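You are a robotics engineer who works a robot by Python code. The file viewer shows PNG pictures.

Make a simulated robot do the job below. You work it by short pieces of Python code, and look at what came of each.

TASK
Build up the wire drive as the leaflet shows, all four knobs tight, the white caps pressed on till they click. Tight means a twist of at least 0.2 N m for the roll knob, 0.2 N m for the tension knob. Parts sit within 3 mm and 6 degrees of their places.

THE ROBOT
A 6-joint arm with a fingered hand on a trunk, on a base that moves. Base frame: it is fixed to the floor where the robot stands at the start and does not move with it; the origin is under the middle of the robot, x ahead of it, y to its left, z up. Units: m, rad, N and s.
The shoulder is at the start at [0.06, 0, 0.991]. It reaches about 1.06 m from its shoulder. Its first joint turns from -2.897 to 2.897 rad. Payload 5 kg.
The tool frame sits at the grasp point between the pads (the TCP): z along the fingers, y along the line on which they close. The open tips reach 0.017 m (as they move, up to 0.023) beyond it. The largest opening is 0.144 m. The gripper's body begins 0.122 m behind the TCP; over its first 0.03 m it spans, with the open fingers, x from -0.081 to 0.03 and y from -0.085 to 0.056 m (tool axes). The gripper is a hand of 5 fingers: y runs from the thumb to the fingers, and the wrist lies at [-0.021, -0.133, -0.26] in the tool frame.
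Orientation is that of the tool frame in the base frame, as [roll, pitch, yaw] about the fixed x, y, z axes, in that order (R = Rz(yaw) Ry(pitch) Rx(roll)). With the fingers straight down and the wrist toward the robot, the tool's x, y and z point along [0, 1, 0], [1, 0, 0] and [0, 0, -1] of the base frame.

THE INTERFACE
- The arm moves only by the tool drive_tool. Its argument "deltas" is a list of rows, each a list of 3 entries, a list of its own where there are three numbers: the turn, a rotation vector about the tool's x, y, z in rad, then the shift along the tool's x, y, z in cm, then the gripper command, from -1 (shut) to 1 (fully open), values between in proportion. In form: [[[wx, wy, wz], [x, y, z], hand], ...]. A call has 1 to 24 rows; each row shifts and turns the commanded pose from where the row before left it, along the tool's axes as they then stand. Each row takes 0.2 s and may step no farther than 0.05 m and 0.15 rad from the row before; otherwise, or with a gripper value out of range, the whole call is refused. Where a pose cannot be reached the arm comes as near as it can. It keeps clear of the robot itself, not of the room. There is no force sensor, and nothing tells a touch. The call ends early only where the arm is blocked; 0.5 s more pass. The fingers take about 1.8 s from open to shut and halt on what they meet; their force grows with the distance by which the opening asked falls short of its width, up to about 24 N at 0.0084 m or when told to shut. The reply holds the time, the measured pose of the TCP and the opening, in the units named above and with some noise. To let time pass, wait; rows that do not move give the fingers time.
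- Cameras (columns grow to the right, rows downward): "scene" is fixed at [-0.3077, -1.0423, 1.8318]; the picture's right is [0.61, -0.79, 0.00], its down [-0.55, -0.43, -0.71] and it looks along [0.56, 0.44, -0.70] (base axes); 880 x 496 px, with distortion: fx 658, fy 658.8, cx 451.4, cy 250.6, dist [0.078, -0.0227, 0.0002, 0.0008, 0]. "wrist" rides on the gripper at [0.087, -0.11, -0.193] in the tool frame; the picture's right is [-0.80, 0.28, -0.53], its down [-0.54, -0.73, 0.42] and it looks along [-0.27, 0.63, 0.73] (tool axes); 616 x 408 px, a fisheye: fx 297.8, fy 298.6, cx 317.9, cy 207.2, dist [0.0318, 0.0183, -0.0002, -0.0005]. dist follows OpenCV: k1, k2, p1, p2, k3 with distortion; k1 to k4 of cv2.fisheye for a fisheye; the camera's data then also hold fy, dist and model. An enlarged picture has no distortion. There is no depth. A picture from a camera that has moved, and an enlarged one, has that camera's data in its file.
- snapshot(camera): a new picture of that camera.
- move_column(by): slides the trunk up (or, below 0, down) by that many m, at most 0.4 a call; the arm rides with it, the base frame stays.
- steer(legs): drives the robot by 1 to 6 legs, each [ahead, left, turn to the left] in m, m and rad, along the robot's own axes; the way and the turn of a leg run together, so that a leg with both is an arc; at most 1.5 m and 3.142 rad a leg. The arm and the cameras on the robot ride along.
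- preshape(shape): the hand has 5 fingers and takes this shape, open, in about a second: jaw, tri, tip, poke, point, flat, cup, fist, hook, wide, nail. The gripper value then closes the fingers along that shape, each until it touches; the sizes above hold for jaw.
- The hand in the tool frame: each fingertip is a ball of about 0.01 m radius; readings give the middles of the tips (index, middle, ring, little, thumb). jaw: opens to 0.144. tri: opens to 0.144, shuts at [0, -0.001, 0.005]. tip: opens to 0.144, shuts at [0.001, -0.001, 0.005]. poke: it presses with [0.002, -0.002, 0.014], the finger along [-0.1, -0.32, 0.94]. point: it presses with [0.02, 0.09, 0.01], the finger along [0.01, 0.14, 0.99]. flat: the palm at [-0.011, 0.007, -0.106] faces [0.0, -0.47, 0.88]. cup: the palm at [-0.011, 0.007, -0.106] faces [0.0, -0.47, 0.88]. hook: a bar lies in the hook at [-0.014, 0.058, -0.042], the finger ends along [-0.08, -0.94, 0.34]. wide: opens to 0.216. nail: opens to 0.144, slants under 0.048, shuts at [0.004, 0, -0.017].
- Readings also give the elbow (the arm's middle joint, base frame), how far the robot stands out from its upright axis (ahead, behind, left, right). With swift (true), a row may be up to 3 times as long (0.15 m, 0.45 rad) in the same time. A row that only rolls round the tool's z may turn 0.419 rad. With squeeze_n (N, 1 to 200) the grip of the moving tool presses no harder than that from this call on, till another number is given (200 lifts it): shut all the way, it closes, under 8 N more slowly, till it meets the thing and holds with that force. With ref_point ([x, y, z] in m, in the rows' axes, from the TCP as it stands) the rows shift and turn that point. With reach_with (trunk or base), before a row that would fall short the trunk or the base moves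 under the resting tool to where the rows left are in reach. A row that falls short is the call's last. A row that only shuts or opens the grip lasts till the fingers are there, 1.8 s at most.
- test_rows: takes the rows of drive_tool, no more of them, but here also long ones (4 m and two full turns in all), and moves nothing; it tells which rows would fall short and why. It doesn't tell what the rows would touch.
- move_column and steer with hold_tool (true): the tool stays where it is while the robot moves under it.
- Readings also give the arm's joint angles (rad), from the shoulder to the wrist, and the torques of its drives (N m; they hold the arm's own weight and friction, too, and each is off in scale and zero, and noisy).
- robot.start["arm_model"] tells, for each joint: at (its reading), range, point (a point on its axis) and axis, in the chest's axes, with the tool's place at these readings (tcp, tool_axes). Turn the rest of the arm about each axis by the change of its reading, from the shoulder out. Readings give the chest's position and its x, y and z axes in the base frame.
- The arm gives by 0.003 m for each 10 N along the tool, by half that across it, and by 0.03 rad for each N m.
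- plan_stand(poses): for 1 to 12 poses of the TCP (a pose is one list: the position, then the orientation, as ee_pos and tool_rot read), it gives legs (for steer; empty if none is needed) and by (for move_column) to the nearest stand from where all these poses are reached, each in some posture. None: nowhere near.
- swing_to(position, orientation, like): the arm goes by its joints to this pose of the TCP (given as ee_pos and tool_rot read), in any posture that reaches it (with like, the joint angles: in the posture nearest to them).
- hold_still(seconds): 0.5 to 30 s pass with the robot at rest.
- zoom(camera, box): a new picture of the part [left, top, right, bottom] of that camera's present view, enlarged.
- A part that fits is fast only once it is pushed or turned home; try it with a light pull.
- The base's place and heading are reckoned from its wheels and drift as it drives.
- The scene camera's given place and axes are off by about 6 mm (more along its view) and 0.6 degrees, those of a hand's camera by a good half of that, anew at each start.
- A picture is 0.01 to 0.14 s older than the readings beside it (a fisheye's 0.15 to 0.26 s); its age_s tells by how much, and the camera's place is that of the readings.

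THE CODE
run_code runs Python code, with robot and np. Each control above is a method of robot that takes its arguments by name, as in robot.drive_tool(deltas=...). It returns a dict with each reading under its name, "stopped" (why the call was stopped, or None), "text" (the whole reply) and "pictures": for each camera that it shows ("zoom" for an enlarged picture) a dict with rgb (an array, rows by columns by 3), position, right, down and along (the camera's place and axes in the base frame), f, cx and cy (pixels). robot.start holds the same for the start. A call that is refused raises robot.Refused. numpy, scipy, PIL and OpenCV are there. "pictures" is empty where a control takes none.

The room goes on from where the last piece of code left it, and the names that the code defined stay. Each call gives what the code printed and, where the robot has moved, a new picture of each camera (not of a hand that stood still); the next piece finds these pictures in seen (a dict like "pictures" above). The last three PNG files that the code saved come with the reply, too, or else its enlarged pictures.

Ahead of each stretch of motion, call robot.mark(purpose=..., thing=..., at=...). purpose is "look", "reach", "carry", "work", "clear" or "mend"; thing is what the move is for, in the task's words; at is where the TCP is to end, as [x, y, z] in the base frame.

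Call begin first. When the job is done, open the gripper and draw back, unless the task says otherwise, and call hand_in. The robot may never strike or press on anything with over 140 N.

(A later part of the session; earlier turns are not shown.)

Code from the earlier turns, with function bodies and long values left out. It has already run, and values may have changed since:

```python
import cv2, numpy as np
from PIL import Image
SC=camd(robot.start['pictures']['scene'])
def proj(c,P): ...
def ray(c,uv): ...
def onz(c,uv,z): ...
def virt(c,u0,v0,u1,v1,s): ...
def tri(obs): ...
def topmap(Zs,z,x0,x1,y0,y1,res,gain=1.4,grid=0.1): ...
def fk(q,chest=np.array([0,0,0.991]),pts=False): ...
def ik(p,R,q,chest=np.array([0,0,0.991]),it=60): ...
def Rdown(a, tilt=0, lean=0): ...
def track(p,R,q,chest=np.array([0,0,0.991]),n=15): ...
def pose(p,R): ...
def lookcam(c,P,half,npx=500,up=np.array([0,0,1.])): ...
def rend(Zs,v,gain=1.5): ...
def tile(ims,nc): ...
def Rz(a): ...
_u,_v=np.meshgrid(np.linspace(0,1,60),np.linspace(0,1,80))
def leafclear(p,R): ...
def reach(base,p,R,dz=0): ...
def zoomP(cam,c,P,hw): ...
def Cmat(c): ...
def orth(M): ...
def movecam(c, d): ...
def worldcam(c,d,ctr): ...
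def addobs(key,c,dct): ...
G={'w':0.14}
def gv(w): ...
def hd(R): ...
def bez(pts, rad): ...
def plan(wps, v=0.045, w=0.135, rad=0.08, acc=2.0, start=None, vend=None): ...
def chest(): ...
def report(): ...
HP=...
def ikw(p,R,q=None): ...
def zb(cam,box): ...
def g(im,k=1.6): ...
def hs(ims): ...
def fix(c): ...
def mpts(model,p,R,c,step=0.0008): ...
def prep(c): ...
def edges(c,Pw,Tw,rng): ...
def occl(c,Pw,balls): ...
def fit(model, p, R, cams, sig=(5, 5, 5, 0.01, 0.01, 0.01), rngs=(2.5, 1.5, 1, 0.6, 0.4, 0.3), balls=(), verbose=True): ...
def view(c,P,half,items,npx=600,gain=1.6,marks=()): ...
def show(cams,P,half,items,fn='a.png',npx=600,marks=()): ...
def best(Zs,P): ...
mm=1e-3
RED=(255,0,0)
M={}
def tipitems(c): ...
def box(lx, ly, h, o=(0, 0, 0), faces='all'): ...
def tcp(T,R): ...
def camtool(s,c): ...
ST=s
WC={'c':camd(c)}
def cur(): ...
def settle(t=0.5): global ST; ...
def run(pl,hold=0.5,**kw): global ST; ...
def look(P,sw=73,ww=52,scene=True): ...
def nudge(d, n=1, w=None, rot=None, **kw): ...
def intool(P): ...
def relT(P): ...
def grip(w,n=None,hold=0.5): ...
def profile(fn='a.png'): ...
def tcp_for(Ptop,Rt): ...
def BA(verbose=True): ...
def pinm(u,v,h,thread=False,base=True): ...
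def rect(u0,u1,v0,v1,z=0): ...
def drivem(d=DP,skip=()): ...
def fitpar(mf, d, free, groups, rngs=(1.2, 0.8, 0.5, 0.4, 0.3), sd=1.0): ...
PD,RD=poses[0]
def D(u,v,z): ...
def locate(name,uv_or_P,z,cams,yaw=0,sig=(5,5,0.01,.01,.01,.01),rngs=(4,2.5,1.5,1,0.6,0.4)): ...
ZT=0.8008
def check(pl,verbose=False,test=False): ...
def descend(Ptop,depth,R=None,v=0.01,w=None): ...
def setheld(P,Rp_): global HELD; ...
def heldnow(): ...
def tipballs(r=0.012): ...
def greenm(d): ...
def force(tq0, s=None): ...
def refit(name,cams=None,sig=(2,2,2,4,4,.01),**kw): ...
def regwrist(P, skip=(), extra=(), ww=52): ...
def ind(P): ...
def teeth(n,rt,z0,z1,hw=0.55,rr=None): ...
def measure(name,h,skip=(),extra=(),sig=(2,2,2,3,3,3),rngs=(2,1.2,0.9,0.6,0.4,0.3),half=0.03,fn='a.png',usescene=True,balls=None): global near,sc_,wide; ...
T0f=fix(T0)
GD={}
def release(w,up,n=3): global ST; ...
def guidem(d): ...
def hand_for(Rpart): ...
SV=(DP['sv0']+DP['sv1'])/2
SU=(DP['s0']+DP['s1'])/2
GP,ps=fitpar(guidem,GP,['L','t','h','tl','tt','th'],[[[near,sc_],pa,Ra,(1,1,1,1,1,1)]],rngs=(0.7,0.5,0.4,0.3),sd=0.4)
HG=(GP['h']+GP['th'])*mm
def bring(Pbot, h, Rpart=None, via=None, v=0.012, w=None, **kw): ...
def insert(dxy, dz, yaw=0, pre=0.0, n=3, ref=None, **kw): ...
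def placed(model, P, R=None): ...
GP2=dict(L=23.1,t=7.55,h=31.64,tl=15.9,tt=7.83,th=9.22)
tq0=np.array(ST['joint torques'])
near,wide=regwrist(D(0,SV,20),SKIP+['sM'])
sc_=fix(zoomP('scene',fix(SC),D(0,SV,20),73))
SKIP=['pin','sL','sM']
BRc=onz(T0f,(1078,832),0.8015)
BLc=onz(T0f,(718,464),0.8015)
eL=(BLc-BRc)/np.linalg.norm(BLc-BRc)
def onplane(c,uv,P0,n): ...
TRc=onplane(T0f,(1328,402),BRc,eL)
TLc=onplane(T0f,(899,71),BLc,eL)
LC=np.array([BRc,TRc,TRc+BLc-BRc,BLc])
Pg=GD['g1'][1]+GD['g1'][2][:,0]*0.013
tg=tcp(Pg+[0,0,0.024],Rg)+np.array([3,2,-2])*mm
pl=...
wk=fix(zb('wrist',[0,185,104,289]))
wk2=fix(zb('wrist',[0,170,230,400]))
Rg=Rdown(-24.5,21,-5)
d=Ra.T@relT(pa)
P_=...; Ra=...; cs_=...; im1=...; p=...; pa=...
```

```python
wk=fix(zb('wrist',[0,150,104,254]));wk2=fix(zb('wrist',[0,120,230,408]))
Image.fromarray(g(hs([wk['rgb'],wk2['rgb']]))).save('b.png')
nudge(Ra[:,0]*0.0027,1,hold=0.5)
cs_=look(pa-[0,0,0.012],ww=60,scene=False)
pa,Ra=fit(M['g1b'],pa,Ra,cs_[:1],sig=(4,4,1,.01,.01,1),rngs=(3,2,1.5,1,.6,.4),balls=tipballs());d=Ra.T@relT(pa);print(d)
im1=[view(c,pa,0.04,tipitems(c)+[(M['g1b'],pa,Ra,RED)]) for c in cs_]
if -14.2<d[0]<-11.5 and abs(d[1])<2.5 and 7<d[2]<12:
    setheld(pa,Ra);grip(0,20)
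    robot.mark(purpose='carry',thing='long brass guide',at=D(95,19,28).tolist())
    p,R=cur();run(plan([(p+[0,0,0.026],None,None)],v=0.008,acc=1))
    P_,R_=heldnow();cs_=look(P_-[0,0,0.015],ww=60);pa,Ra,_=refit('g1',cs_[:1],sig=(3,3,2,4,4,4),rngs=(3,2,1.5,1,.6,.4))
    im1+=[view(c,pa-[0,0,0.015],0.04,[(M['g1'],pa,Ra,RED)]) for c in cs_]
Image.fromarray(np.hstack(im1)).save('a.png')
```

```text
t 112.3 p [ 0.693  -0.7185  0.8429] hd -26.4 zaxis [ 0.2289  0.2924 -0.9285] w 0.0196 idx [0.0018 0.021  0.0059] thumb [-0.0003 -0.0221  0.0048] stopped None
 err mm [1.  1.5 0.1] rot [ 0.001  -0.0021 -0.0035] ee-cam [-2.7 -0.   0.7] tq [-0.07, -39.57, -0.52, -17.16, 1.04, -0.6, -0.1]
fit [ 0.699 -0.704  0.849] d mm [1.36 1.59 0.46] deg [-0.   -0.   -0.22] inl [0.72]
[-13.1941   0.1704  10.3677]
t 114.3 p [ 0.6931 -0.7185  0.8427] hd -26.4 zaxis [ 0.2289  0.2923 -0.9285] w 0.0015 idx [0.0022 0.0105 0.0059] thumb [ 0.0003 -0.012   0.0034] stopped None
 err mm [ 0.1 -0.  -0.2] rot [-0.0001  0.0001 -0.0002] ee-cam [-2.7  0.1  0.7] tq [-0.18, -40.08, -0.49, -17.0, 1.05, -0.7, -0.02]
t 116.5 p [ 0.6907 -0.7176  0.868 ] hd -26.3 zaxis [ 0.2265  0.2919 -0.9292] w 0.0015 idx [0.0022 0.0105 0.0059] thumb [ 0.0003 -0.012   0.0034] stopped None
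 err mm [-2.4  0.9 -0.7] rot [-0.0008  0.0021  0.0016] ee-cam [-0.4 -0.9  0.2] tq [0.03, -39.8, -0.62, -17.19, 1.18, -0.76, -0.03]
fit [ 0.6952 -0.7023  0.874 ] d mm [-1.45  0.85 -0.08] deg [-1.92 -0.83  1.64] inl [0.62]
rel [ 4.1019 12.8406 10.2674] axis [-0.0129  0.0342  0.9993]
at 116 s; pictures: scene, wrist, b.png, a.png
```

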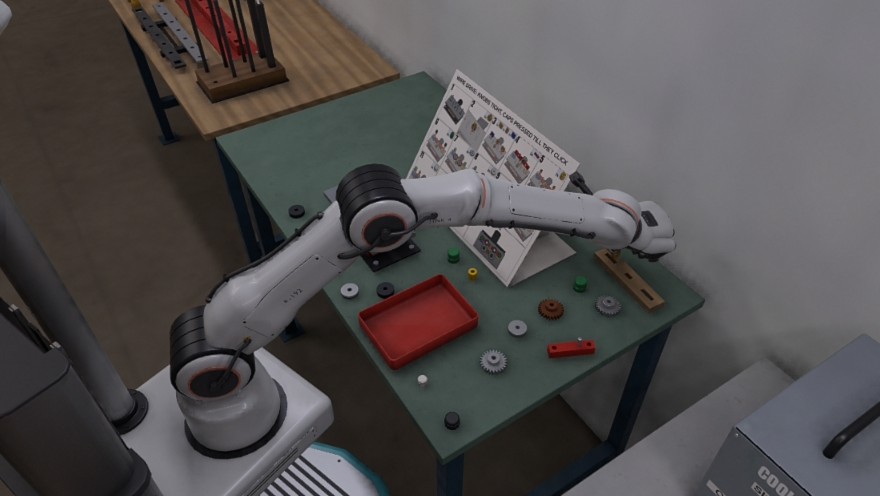

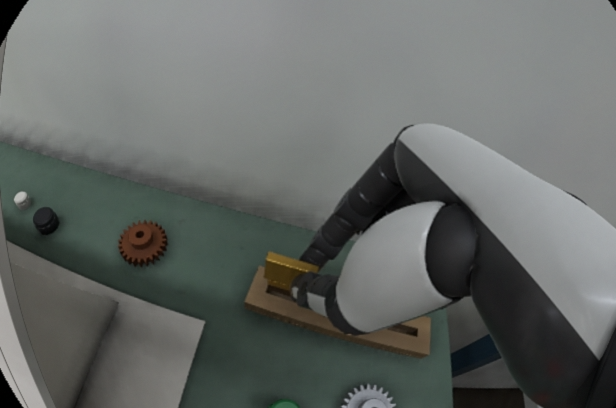

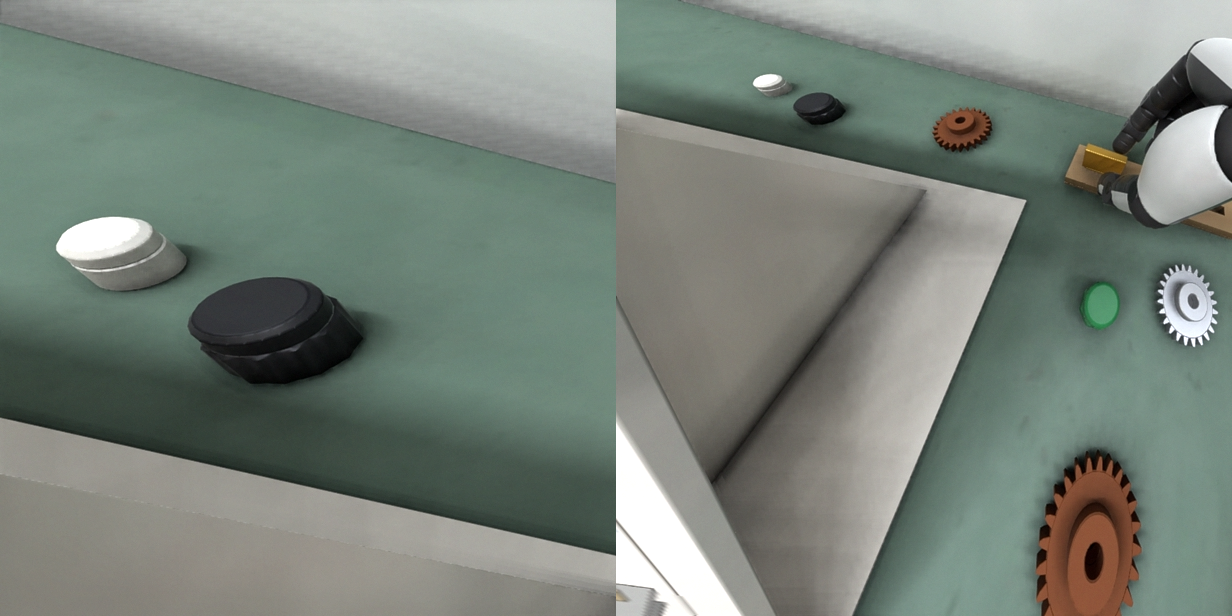

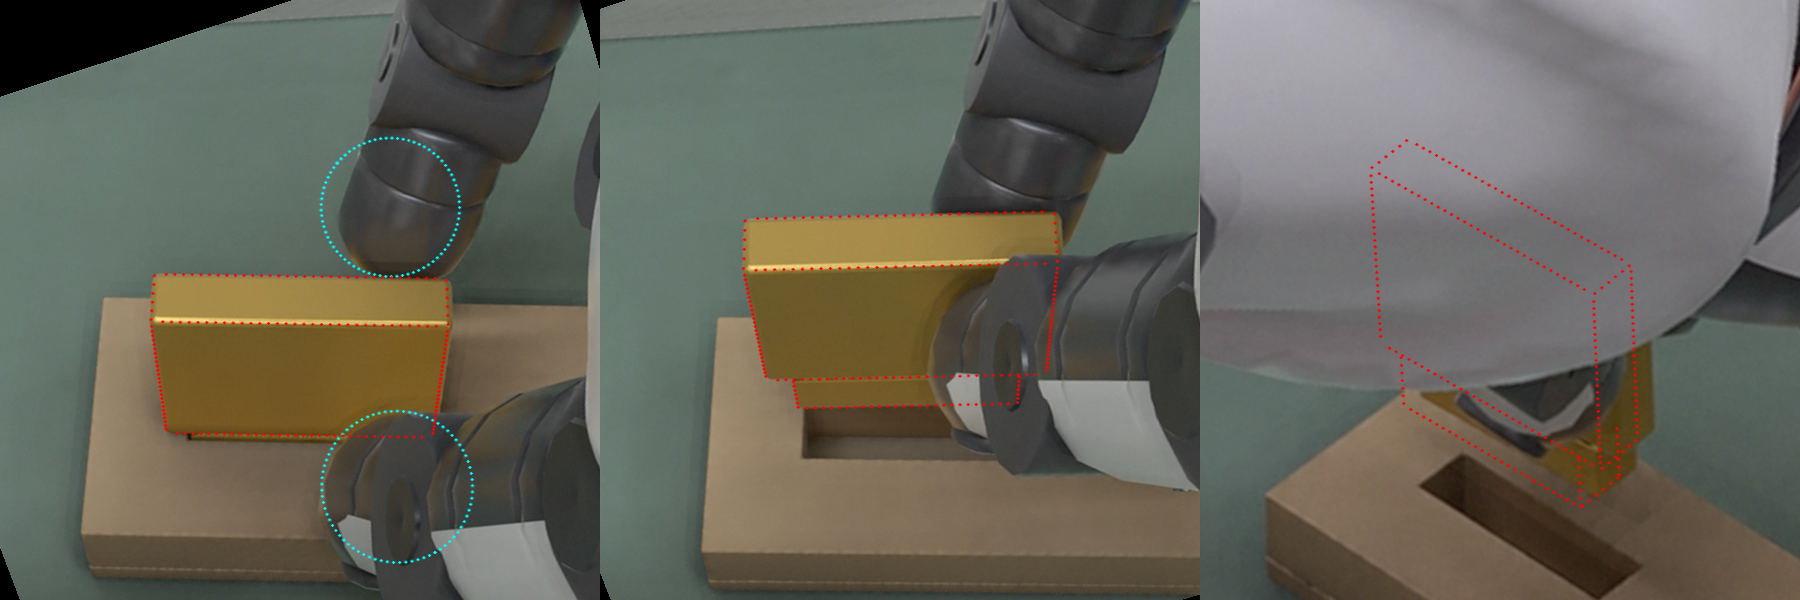

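```python
HID=dict(knob2=onz(wk,(256,308),ZT+0.0165),cap2=onz(wk,(106,236),ZT+0.014));print(HID)
print('foot',onz(wk2,[(410,200),(310,189),(97,485),(1,110)],ZT+0.003),'edge',onz(wk,[(1,24),(615,184)],ZT))
setheld(pa,Ra);p,R=cur()
Rd=hand_for(RD);print(hd(Rd),Rd[:,2])
tgt=tcp_for(D(SU+2,SV-2,HG*1e3+33),Rd)-np.array([0,0,-2])*mm
pl=plan([(p+[-0.015,-0.03,0.05],None,None),([0.48,-0.75,0.97],Rz(-10)@R,None),([0.39,-0.50,0.98],Rz(-10)@R,None),(tgt*[1,1,0]+[-0.01,-0.03,0.975],Rd,None),(tgt,Rd,None)],rad=0.12,v=0.042)
if check(pl):
    run(pl)
    pa,Ra=measure('g1',HG,skip=SKIP,sig=(3,3,3,5,5,4),rngs=(3,2,1.2,0.9,0.6,0.4),half=0.04)
```

```text
{'knob2': array([ 0.7818, -0.4425,  0.8173]), 'cap2': array([ 0.8106, -0.3947,  0.8148])}
foot [[ 0.6769 -0.6342  0.8038]
 [ 0.6945 -0.5512  0.8038]
 [ 0.5571 -0.5081  0.8038]
 [ 0.7808 -0.3153  0.8038]] edge [[ 0.9294 -0.2938  0.8008]
 [ 0.862  -0.498   0.8008]]
-22.281341133590768 [ 0.1892  0.3409 -0.9209]
rows 19 ikerr 0.0000 maxdq 0.20 sv 0.029 q4 1.16..2.47 q [ 0.04 -0.38  0.    2.47  0.2   0.32  0.16] leaf ('cam', np.float64(0.053))
t 121.2 p [ 0.4166 -0.3271  0.9382] hd -22.0 zaxis [ 0.1899  0.3369 -0.9222] w 0.0015 idx [0.0022 0.0105 0.0059] thumb [ 0.0003 -0.012   0.0034] stopped None
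 err mm [ 1.9  2.7 -1. ] rot [-0.0052 -0.0024  0.0044] ee-cam [-1.6 -0.7  0.6] tq [-0.23, -11.59, -0.5, -17.11, 0.1, -2.25, -0.09]
reg shift mm [ 2.95  0.83 -1.31] deg [-0.11  0.19  0.07]
fit [ 0.4227 -0.3104  0.9441] d mm [-0.32  0.47  0.73] deg [-1.07  0.06  0.11] inl [0.64, 0.22]
top [79.11 19.96 74.16] bottom [80.12 20.22 33.31] rel [ 3.  13.3 11.3] axis [-0.025 -0.006  1.   ] yaw 0.4
at 121 s; pictures: scene, wrist, a.png
```

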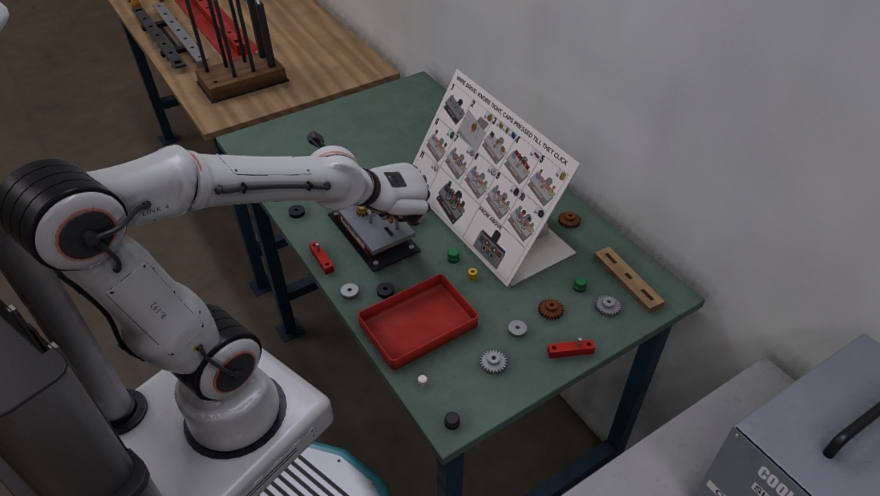

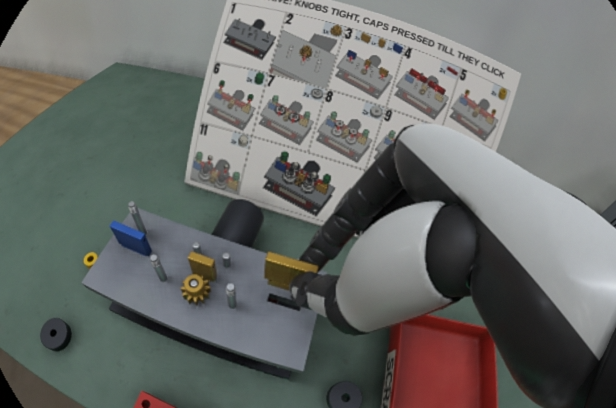

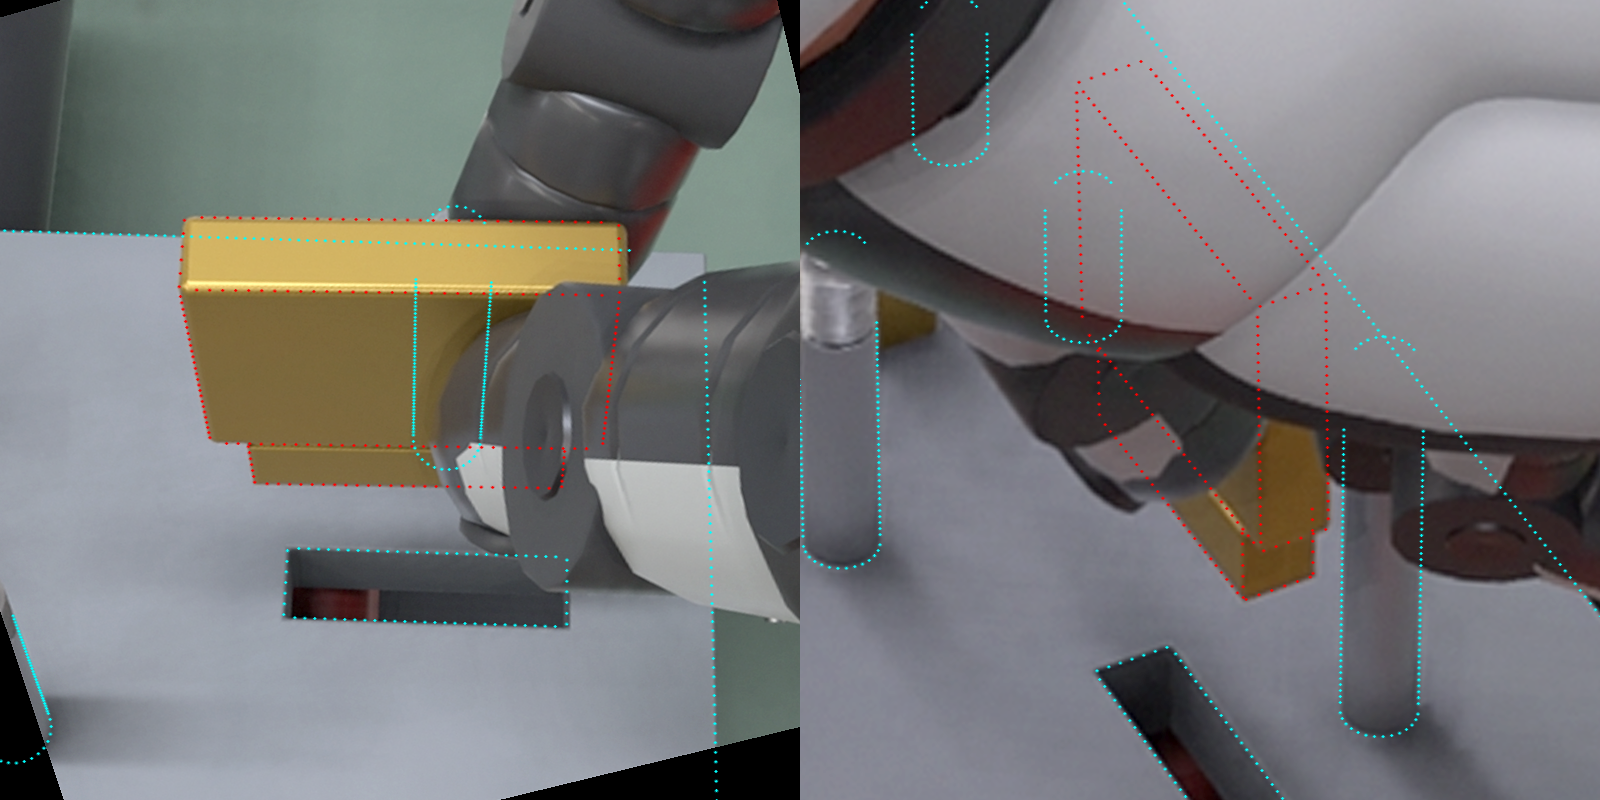

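```python
bring(D(SU+0.2,SV,2.2),HG,RD,via=0.75)
pa,Ra=measure('g1',HG,skip=SKIP+['sR'],half=0.03)
```

```text
t 123.4 p [ 0.415  -0.3307  0.9053] hd -22.4 zaxis [ 0.1925  0.3569 -0.9141] w 0.0015 idx [0.0022 0.0105 0.0059] thumb [ 0.0003 -0.012   0.0034] stopped None
 err mm [-2.4 -1.8 -0.2] rot [-0.0008 -0.002   0.0003] ee-cam [-0.9 -1.9 -0.2] tq [0.43, -11.05, -0.39, -15.59, -0.01, -1.79, -0.09]
reg shift mm [ 3.04 -0.2  -0.97] deg [ 0.02  0.14 -0.1 ]
fit [ 0.4215 -0.3154  0.9119] d mm [ 0.12 -0.09  0.13] deg [ 0.99  0.35 -0.06] inl [0.69, 0.17]
top [84.29 20.39 42.04] bottom [83.72 19.91  1.18] rel [ 3.2 12.9 11.8] axis [0.014 0.012 1.   ] yaw -0.1
at 123 s; pictures: scene, wrist, a.png
```

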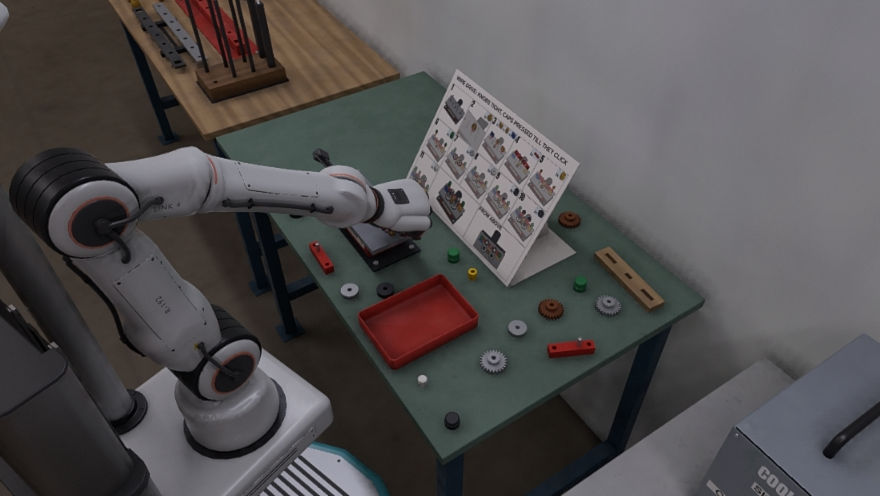

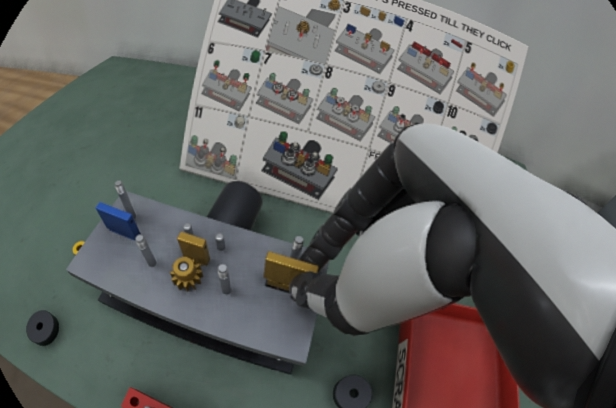

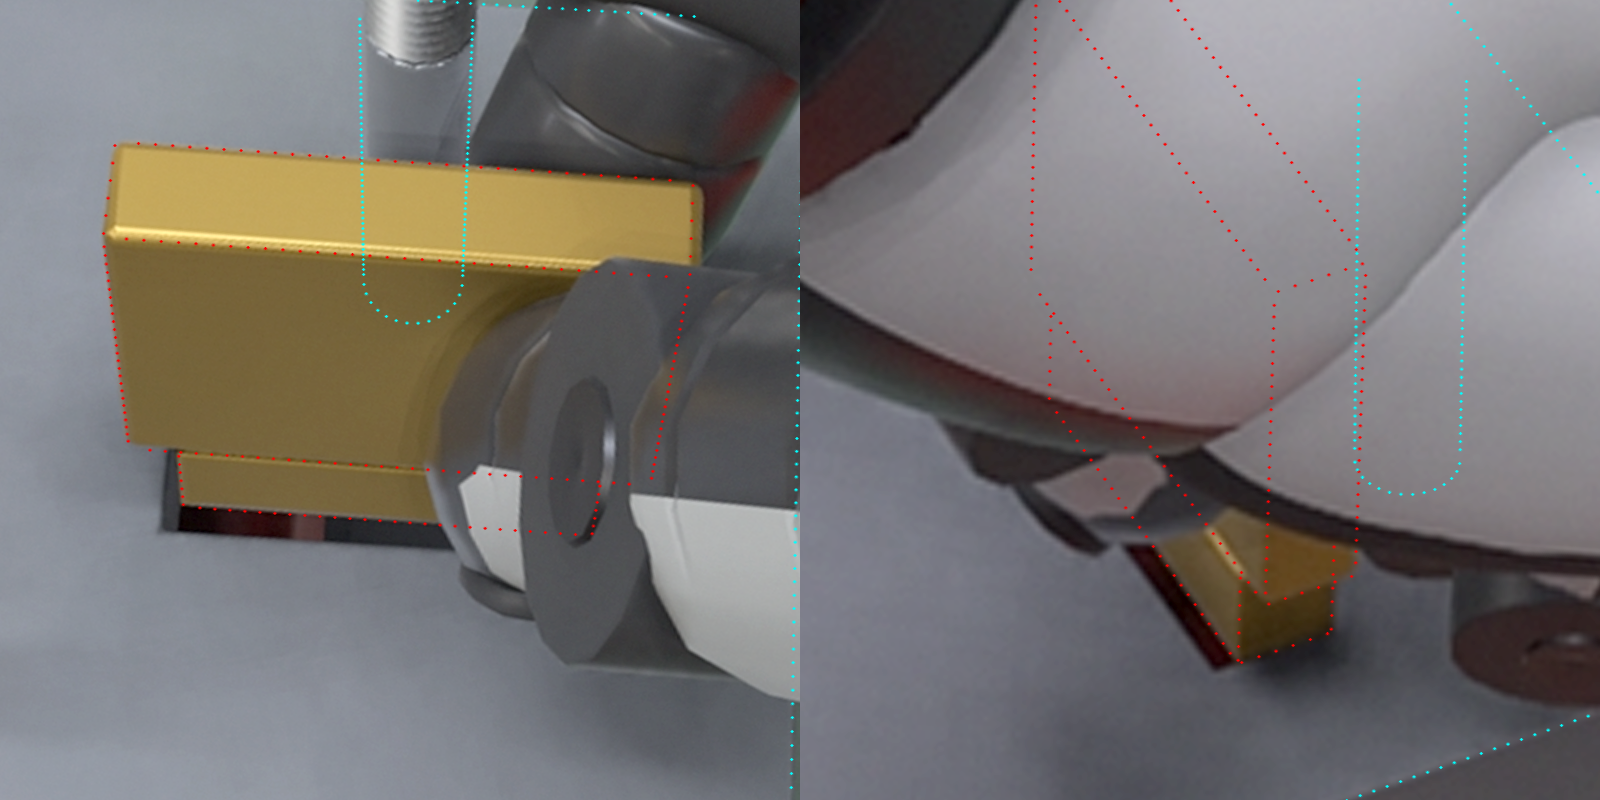

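```python
tq0=np.array(ST['joint torques'])
nudge(RD@np.array([-1.35,-0.9,0.2])*mm,1);print('F',RD.T@force(tq0))
pa,Ra=measure('g1',HG,skip=SKIP+['sR'],half=0.03,rngs=(1.2,0.8,0.5,0.3))
```

```text
t 124.4 p [ 0.4144 -0.3316  0.9056] hd -22.5 zaxis [ 0.1923  0.3569 -0.9141] w 0.0015 idx [0.0022 0.0105 0.0059] thumb [ 0.0003 -0.012   0.0034] stopped None
 err mm [-3.3 -2.2  1.1] rot [-0.0001 -0.0016  0.0001] ee-cam [-0.2 -0.7  1.5] tq [0.15, -11.5, 0.02, -16.64, 0.11, -1.83, -0.02]
F [ 1.1195 -0.685  -0.9685]
reg shift mm [ 3.25  1.76 -1.11] deg [-0.03  0.1   0.02]
fit [ 0.421  -0.3141  0.912 ] d mm [-0.08  0.12 -0.13] deg [-0.98  0.06  0.01] inl [0.66, 0.22]
top [83.24 19.5  42.06] bottom [83.37 19.21  1.2 ] rel [ 3.1 13.  11.6] axis [-0.003  0.007  1.   ] yaw -0.1
at 124 s; pictures: scene, wrist, a.png
```

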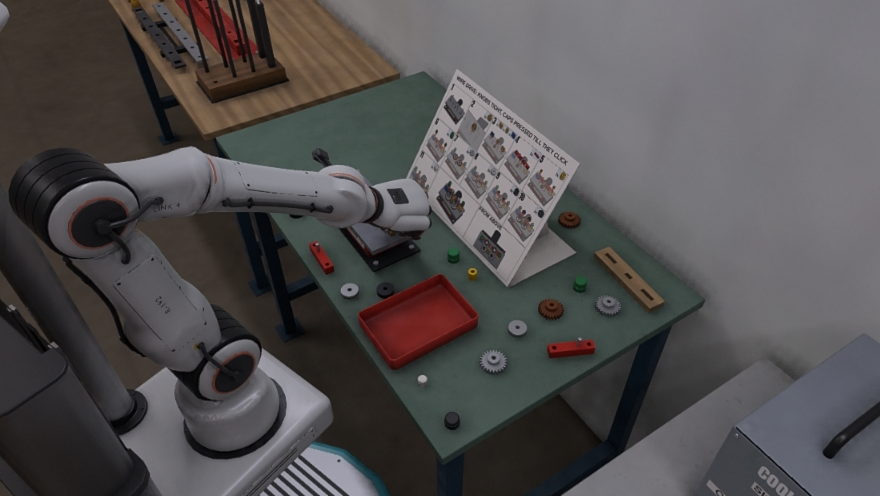

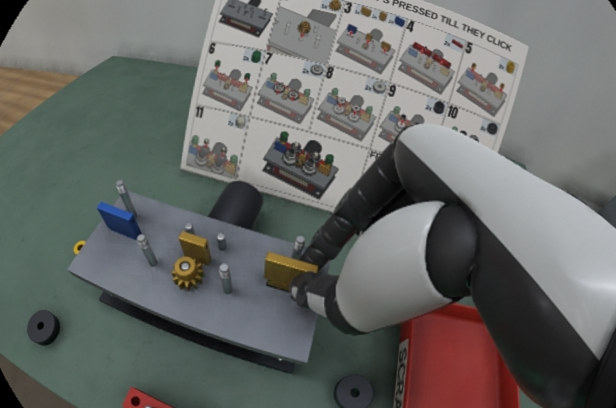

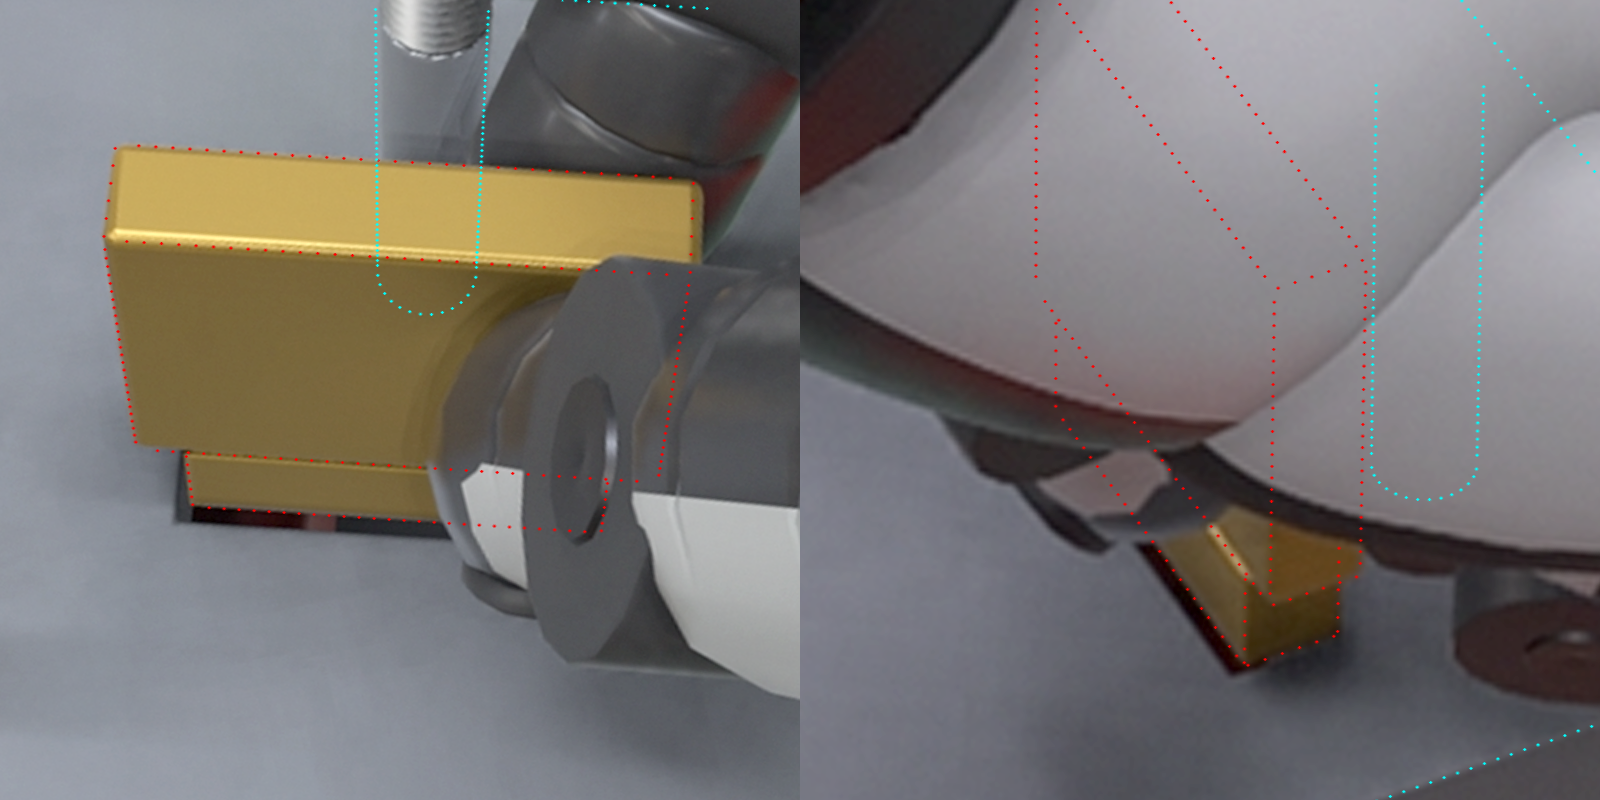

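```python
nudge(RD@np.array([-0.6,-0.2,0.0])*mm,1,rot=RD[:,1]*0.017,hold=0.5)
pa,Ra=measure('g1',HG,skip=SKIP+['sR'],half=0.03,rngs=(1.2,0.8,0.5,0.3))
e=ind(pa-Ra[:,2]*HG)-[SU,SV,0]
if abs(e[0])<0.4 and abs(e[1])<0.4:
    tq0=np.array(ST['joint torques']);insert(-e[:2]*0,e[2]+2.5,n=2);print('F',RD.T@force(tq0))
    pa,Ra=measure('g1b',GP['h']*mm,skip=SKIP+['sR'],half=0.03,rngs=(1.2,0.8,0.5,0.3),sig=(1,1,1,1,1,1))
```

```text
t 125.4 p [ 0.4141 -0.3296  0.9059] hd -22.5 zaxis [ 0.2003  0.3729 -0.906 ] w 0.0015 idx [0.0022 0.0105 0.0059] thumb [ 0.0003 -0.012   0.0034] stopped None
 err mm [-3.5 -0.4  1.4] rot [ 0.0017 -0.0056  0.0008] ee-cam [-1.  -0.1  0.3] tq [0.02, -11.37, -0.42, -16.71, 0.09, -1.62, -0.04]
reg shift mm [ 3.38  1.34 -0.83] deg [-0.05  0.17 -0.06]
fit [ 0.421  -0.3126  0.9127] d mm [ 0.16  0.03 -0.21] deg [ 0.04 -0.06  0.09] inl [0.68, 0.18]
top [81.84 19.02 42.76] bottom [81.18 18.85  1.91] rel [ 3.2 12.8 11.7] axis [0.016 0.004 1.   ] yaw -0.0
at 125 s; pictures: scene, wrist, a.png
```

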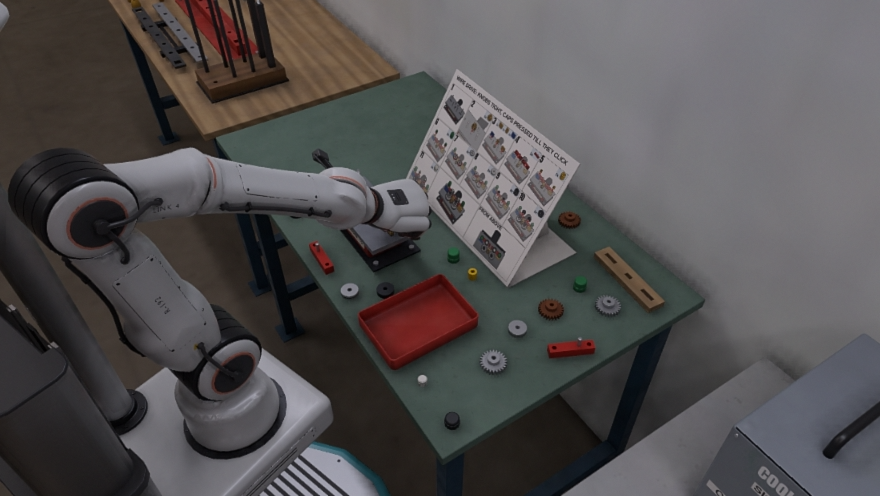

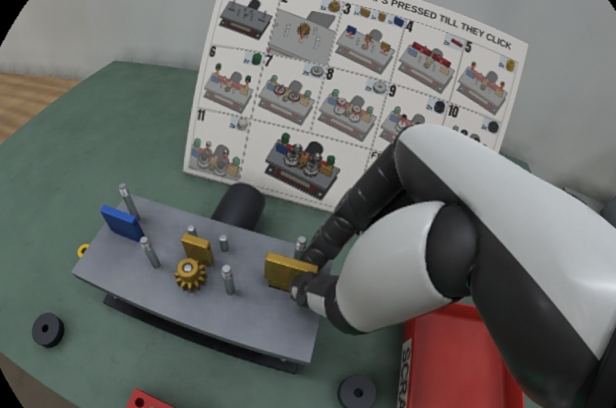

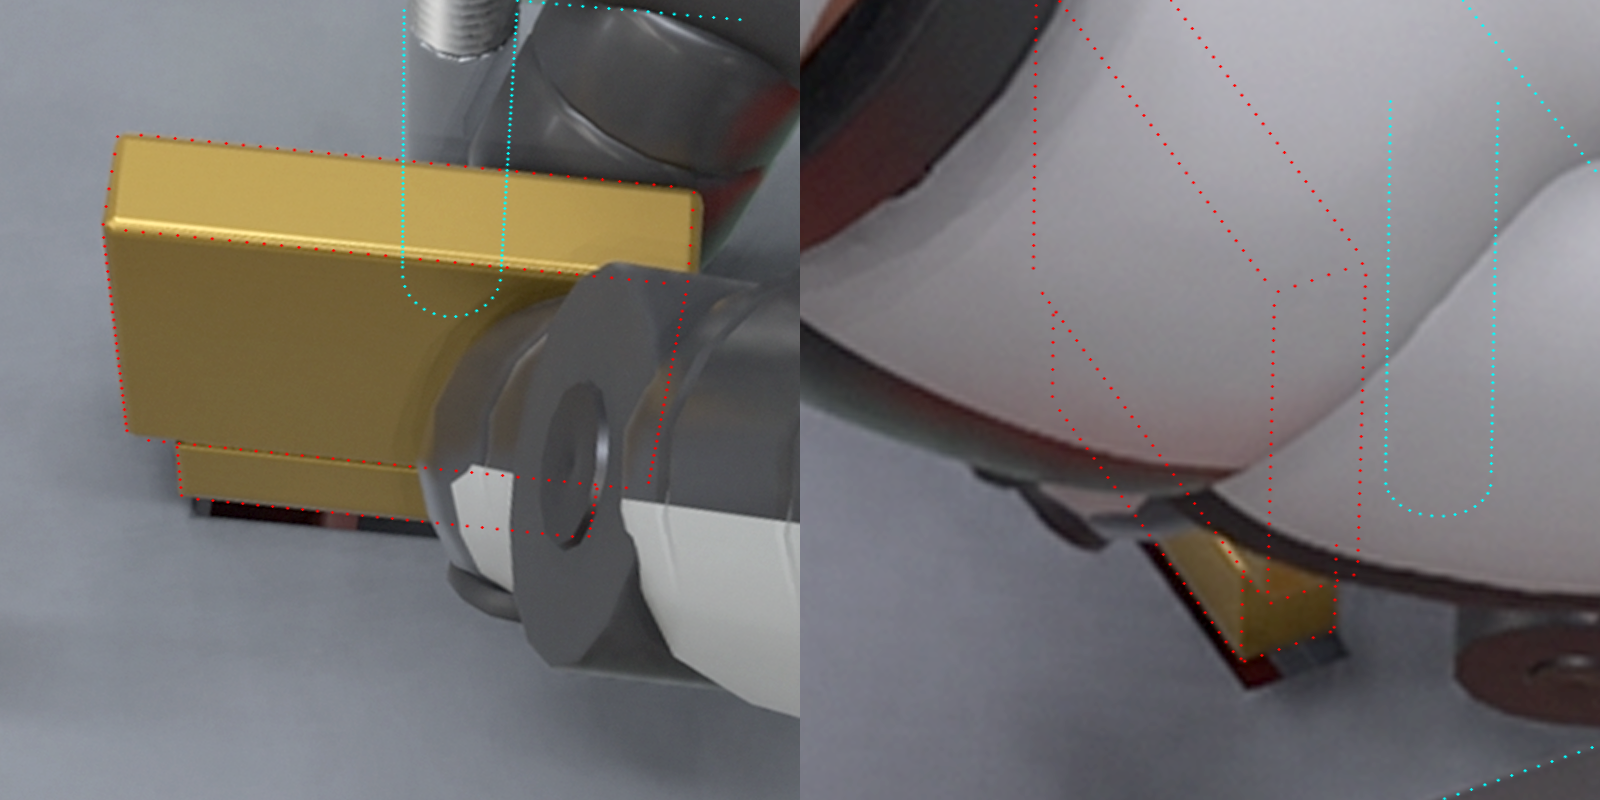

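```python
def steps(L,**kw):
    # straight relative steps in the drive's axes (mm), one row each
    p,R=cur();L=np.array(L,float)*mm@RD.T
    run(dict(rows=[[[0,0,0],(100*R.T@d).tolist(),gv(G['w'])] for d in L],P=[p+L.sum(0)],R=[R],w=G['w']),**kw)
tq0=np.array(ST['joint torques'])
steps([[1.0,0.1,-0.6],[0.1,0,-1.2],[0,0,-2.2]]);print('F',RD.T@force(tq0))
pa,Ra=measure('g1',HG,skip=SKIP+['sR'],half=0.03,rngs=(1.2,0.8,0.5,0.3),sig=(1,1,1,1,1,1))
```

```text
t 126.8 p [ 0.4131 -0.3299  0.9032] hd -22.5 zaxis [ 0.2012  0.3727 -0.9059] w 0.0015 idx [0.0022 0.0105 0.0059] thumb [ 0.0003 -0.012   0.0034] stopped None
 err mm [-4.2 -0.6  2.1] rot [ 0.0009 -0.0037  0.0004] ee-cam [-0.5 -0.8  0. ] tq [0.3, -11.69, -0.69, -16.12, 0.07, -1.54, -0.07]
F [-1.6053  2.1085 -1.0691]
reg shift mm [ 3.35 -0.26 -2.05] deg [-0.03  0.21 -0.03]
fit [ 0.4199 -0.3146  0.9088] d mm [ 0.02 -0.06  0.09] deg [ 0.6  -0.92 -0.13] inl [0.64, 0.09]
top [84.03 18.63 38.92] bottom [82.74 18.95 -1.92] rel [ 3.2 12.8 11.8] axis [ 0.031 -0.008  0.999] yaw -0.2
at 127 s; pictures: scene, wrist, a.png
```

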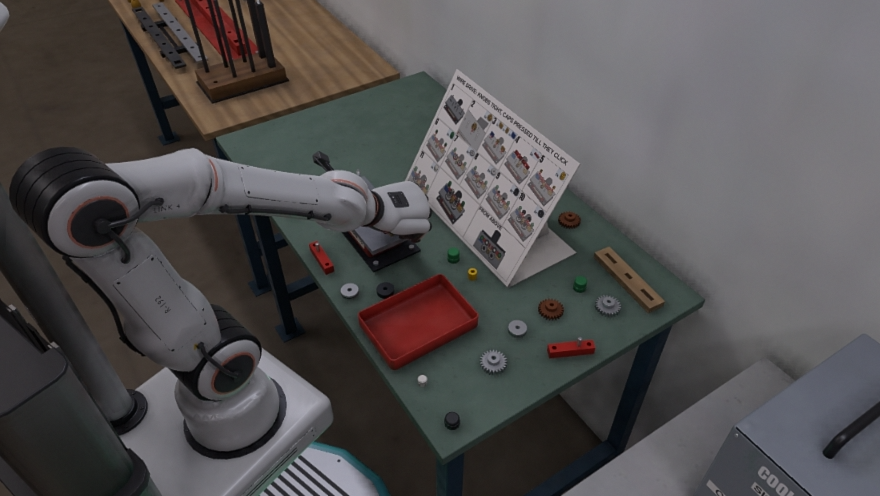

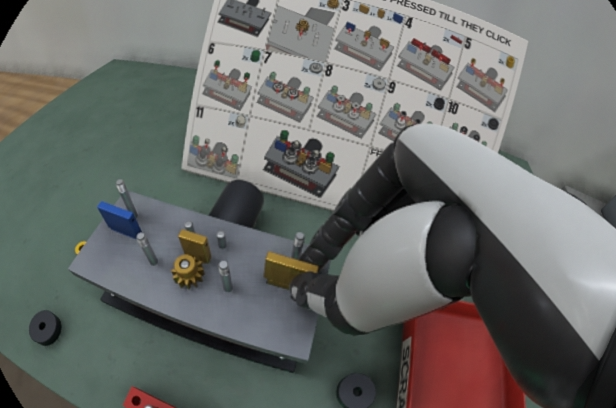

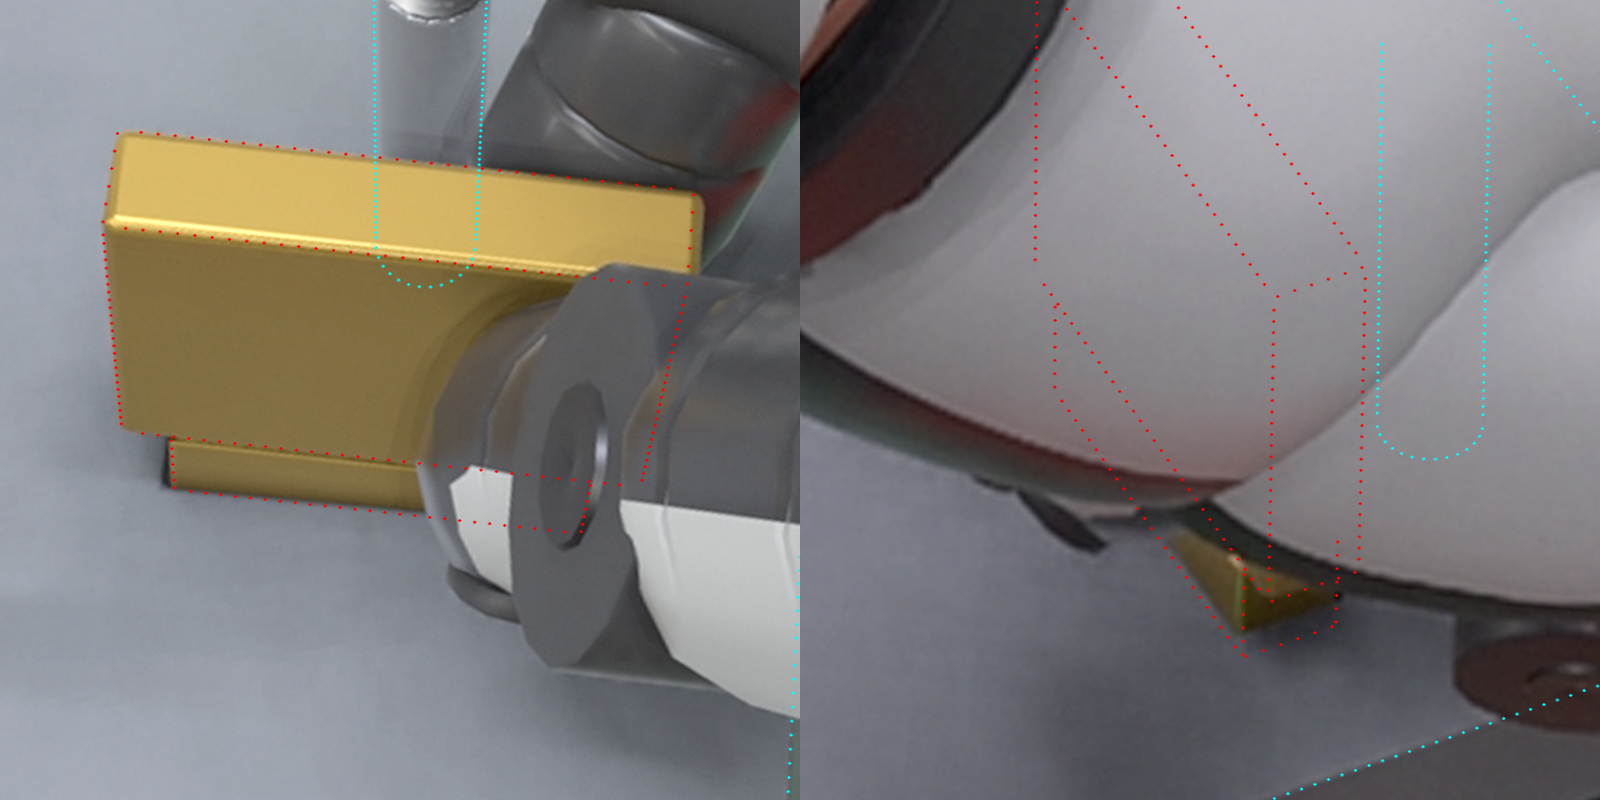

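```python
robot.mark(purpose='work',thing='long brass guide',at=(cur()[0]-[0,0,0.007]).tolist())
steps([[-0.8,0.2,-2.5],[-0.4,0.1,-3.5],[0,0,-2.6]]);print('F',RD.T@force(tq0))
pa,Ra=measure('g1b',GP['h']*mm,skip=SKIP+['sR'],half=0.03,rngs=(1.2,0.8,0.5,0.3),sig=(1,1,1,1,1,1))
```

```text
t 128.2 p [ 0.4142 -0.3313  0.8949] hd -22.4 zaxis [ 0.2005  0.3742 -0.9054] w 0.0015 idx [0.0022 0.0105 0.0059] thumb [ 0.0003 -0.012   0.0034] stopped None
 err mm [-3.  -2.2  2.4] rot [ 0.0019 -0.0038  0.0024] ee-cam [-1.9  0.5  1.6] tq [0.53, -9.23, -0.62, -13.09, -0.19, -1.35, -0.24]
F [-2.2342  2.5203  4.146 ]
reg shift mm [ 3.57  1.78 -0.98] deg [-0.11  0.06 -0.09]
fit [ 0.4211 -0.3137  0.9016] d mm [-0.04  0.2  -0.03] deg [-0.79  1.    0.32] inl [0.53, 0.05]
top [82.89 19.5  31.74] bottom [82.45 19.44  0.1 ] rel [ 3.1 13.  11.8] axis [0.014 0.002 1.   ] yaw 0.2
at 128 s; pictures: scene, wrist, a.png
```

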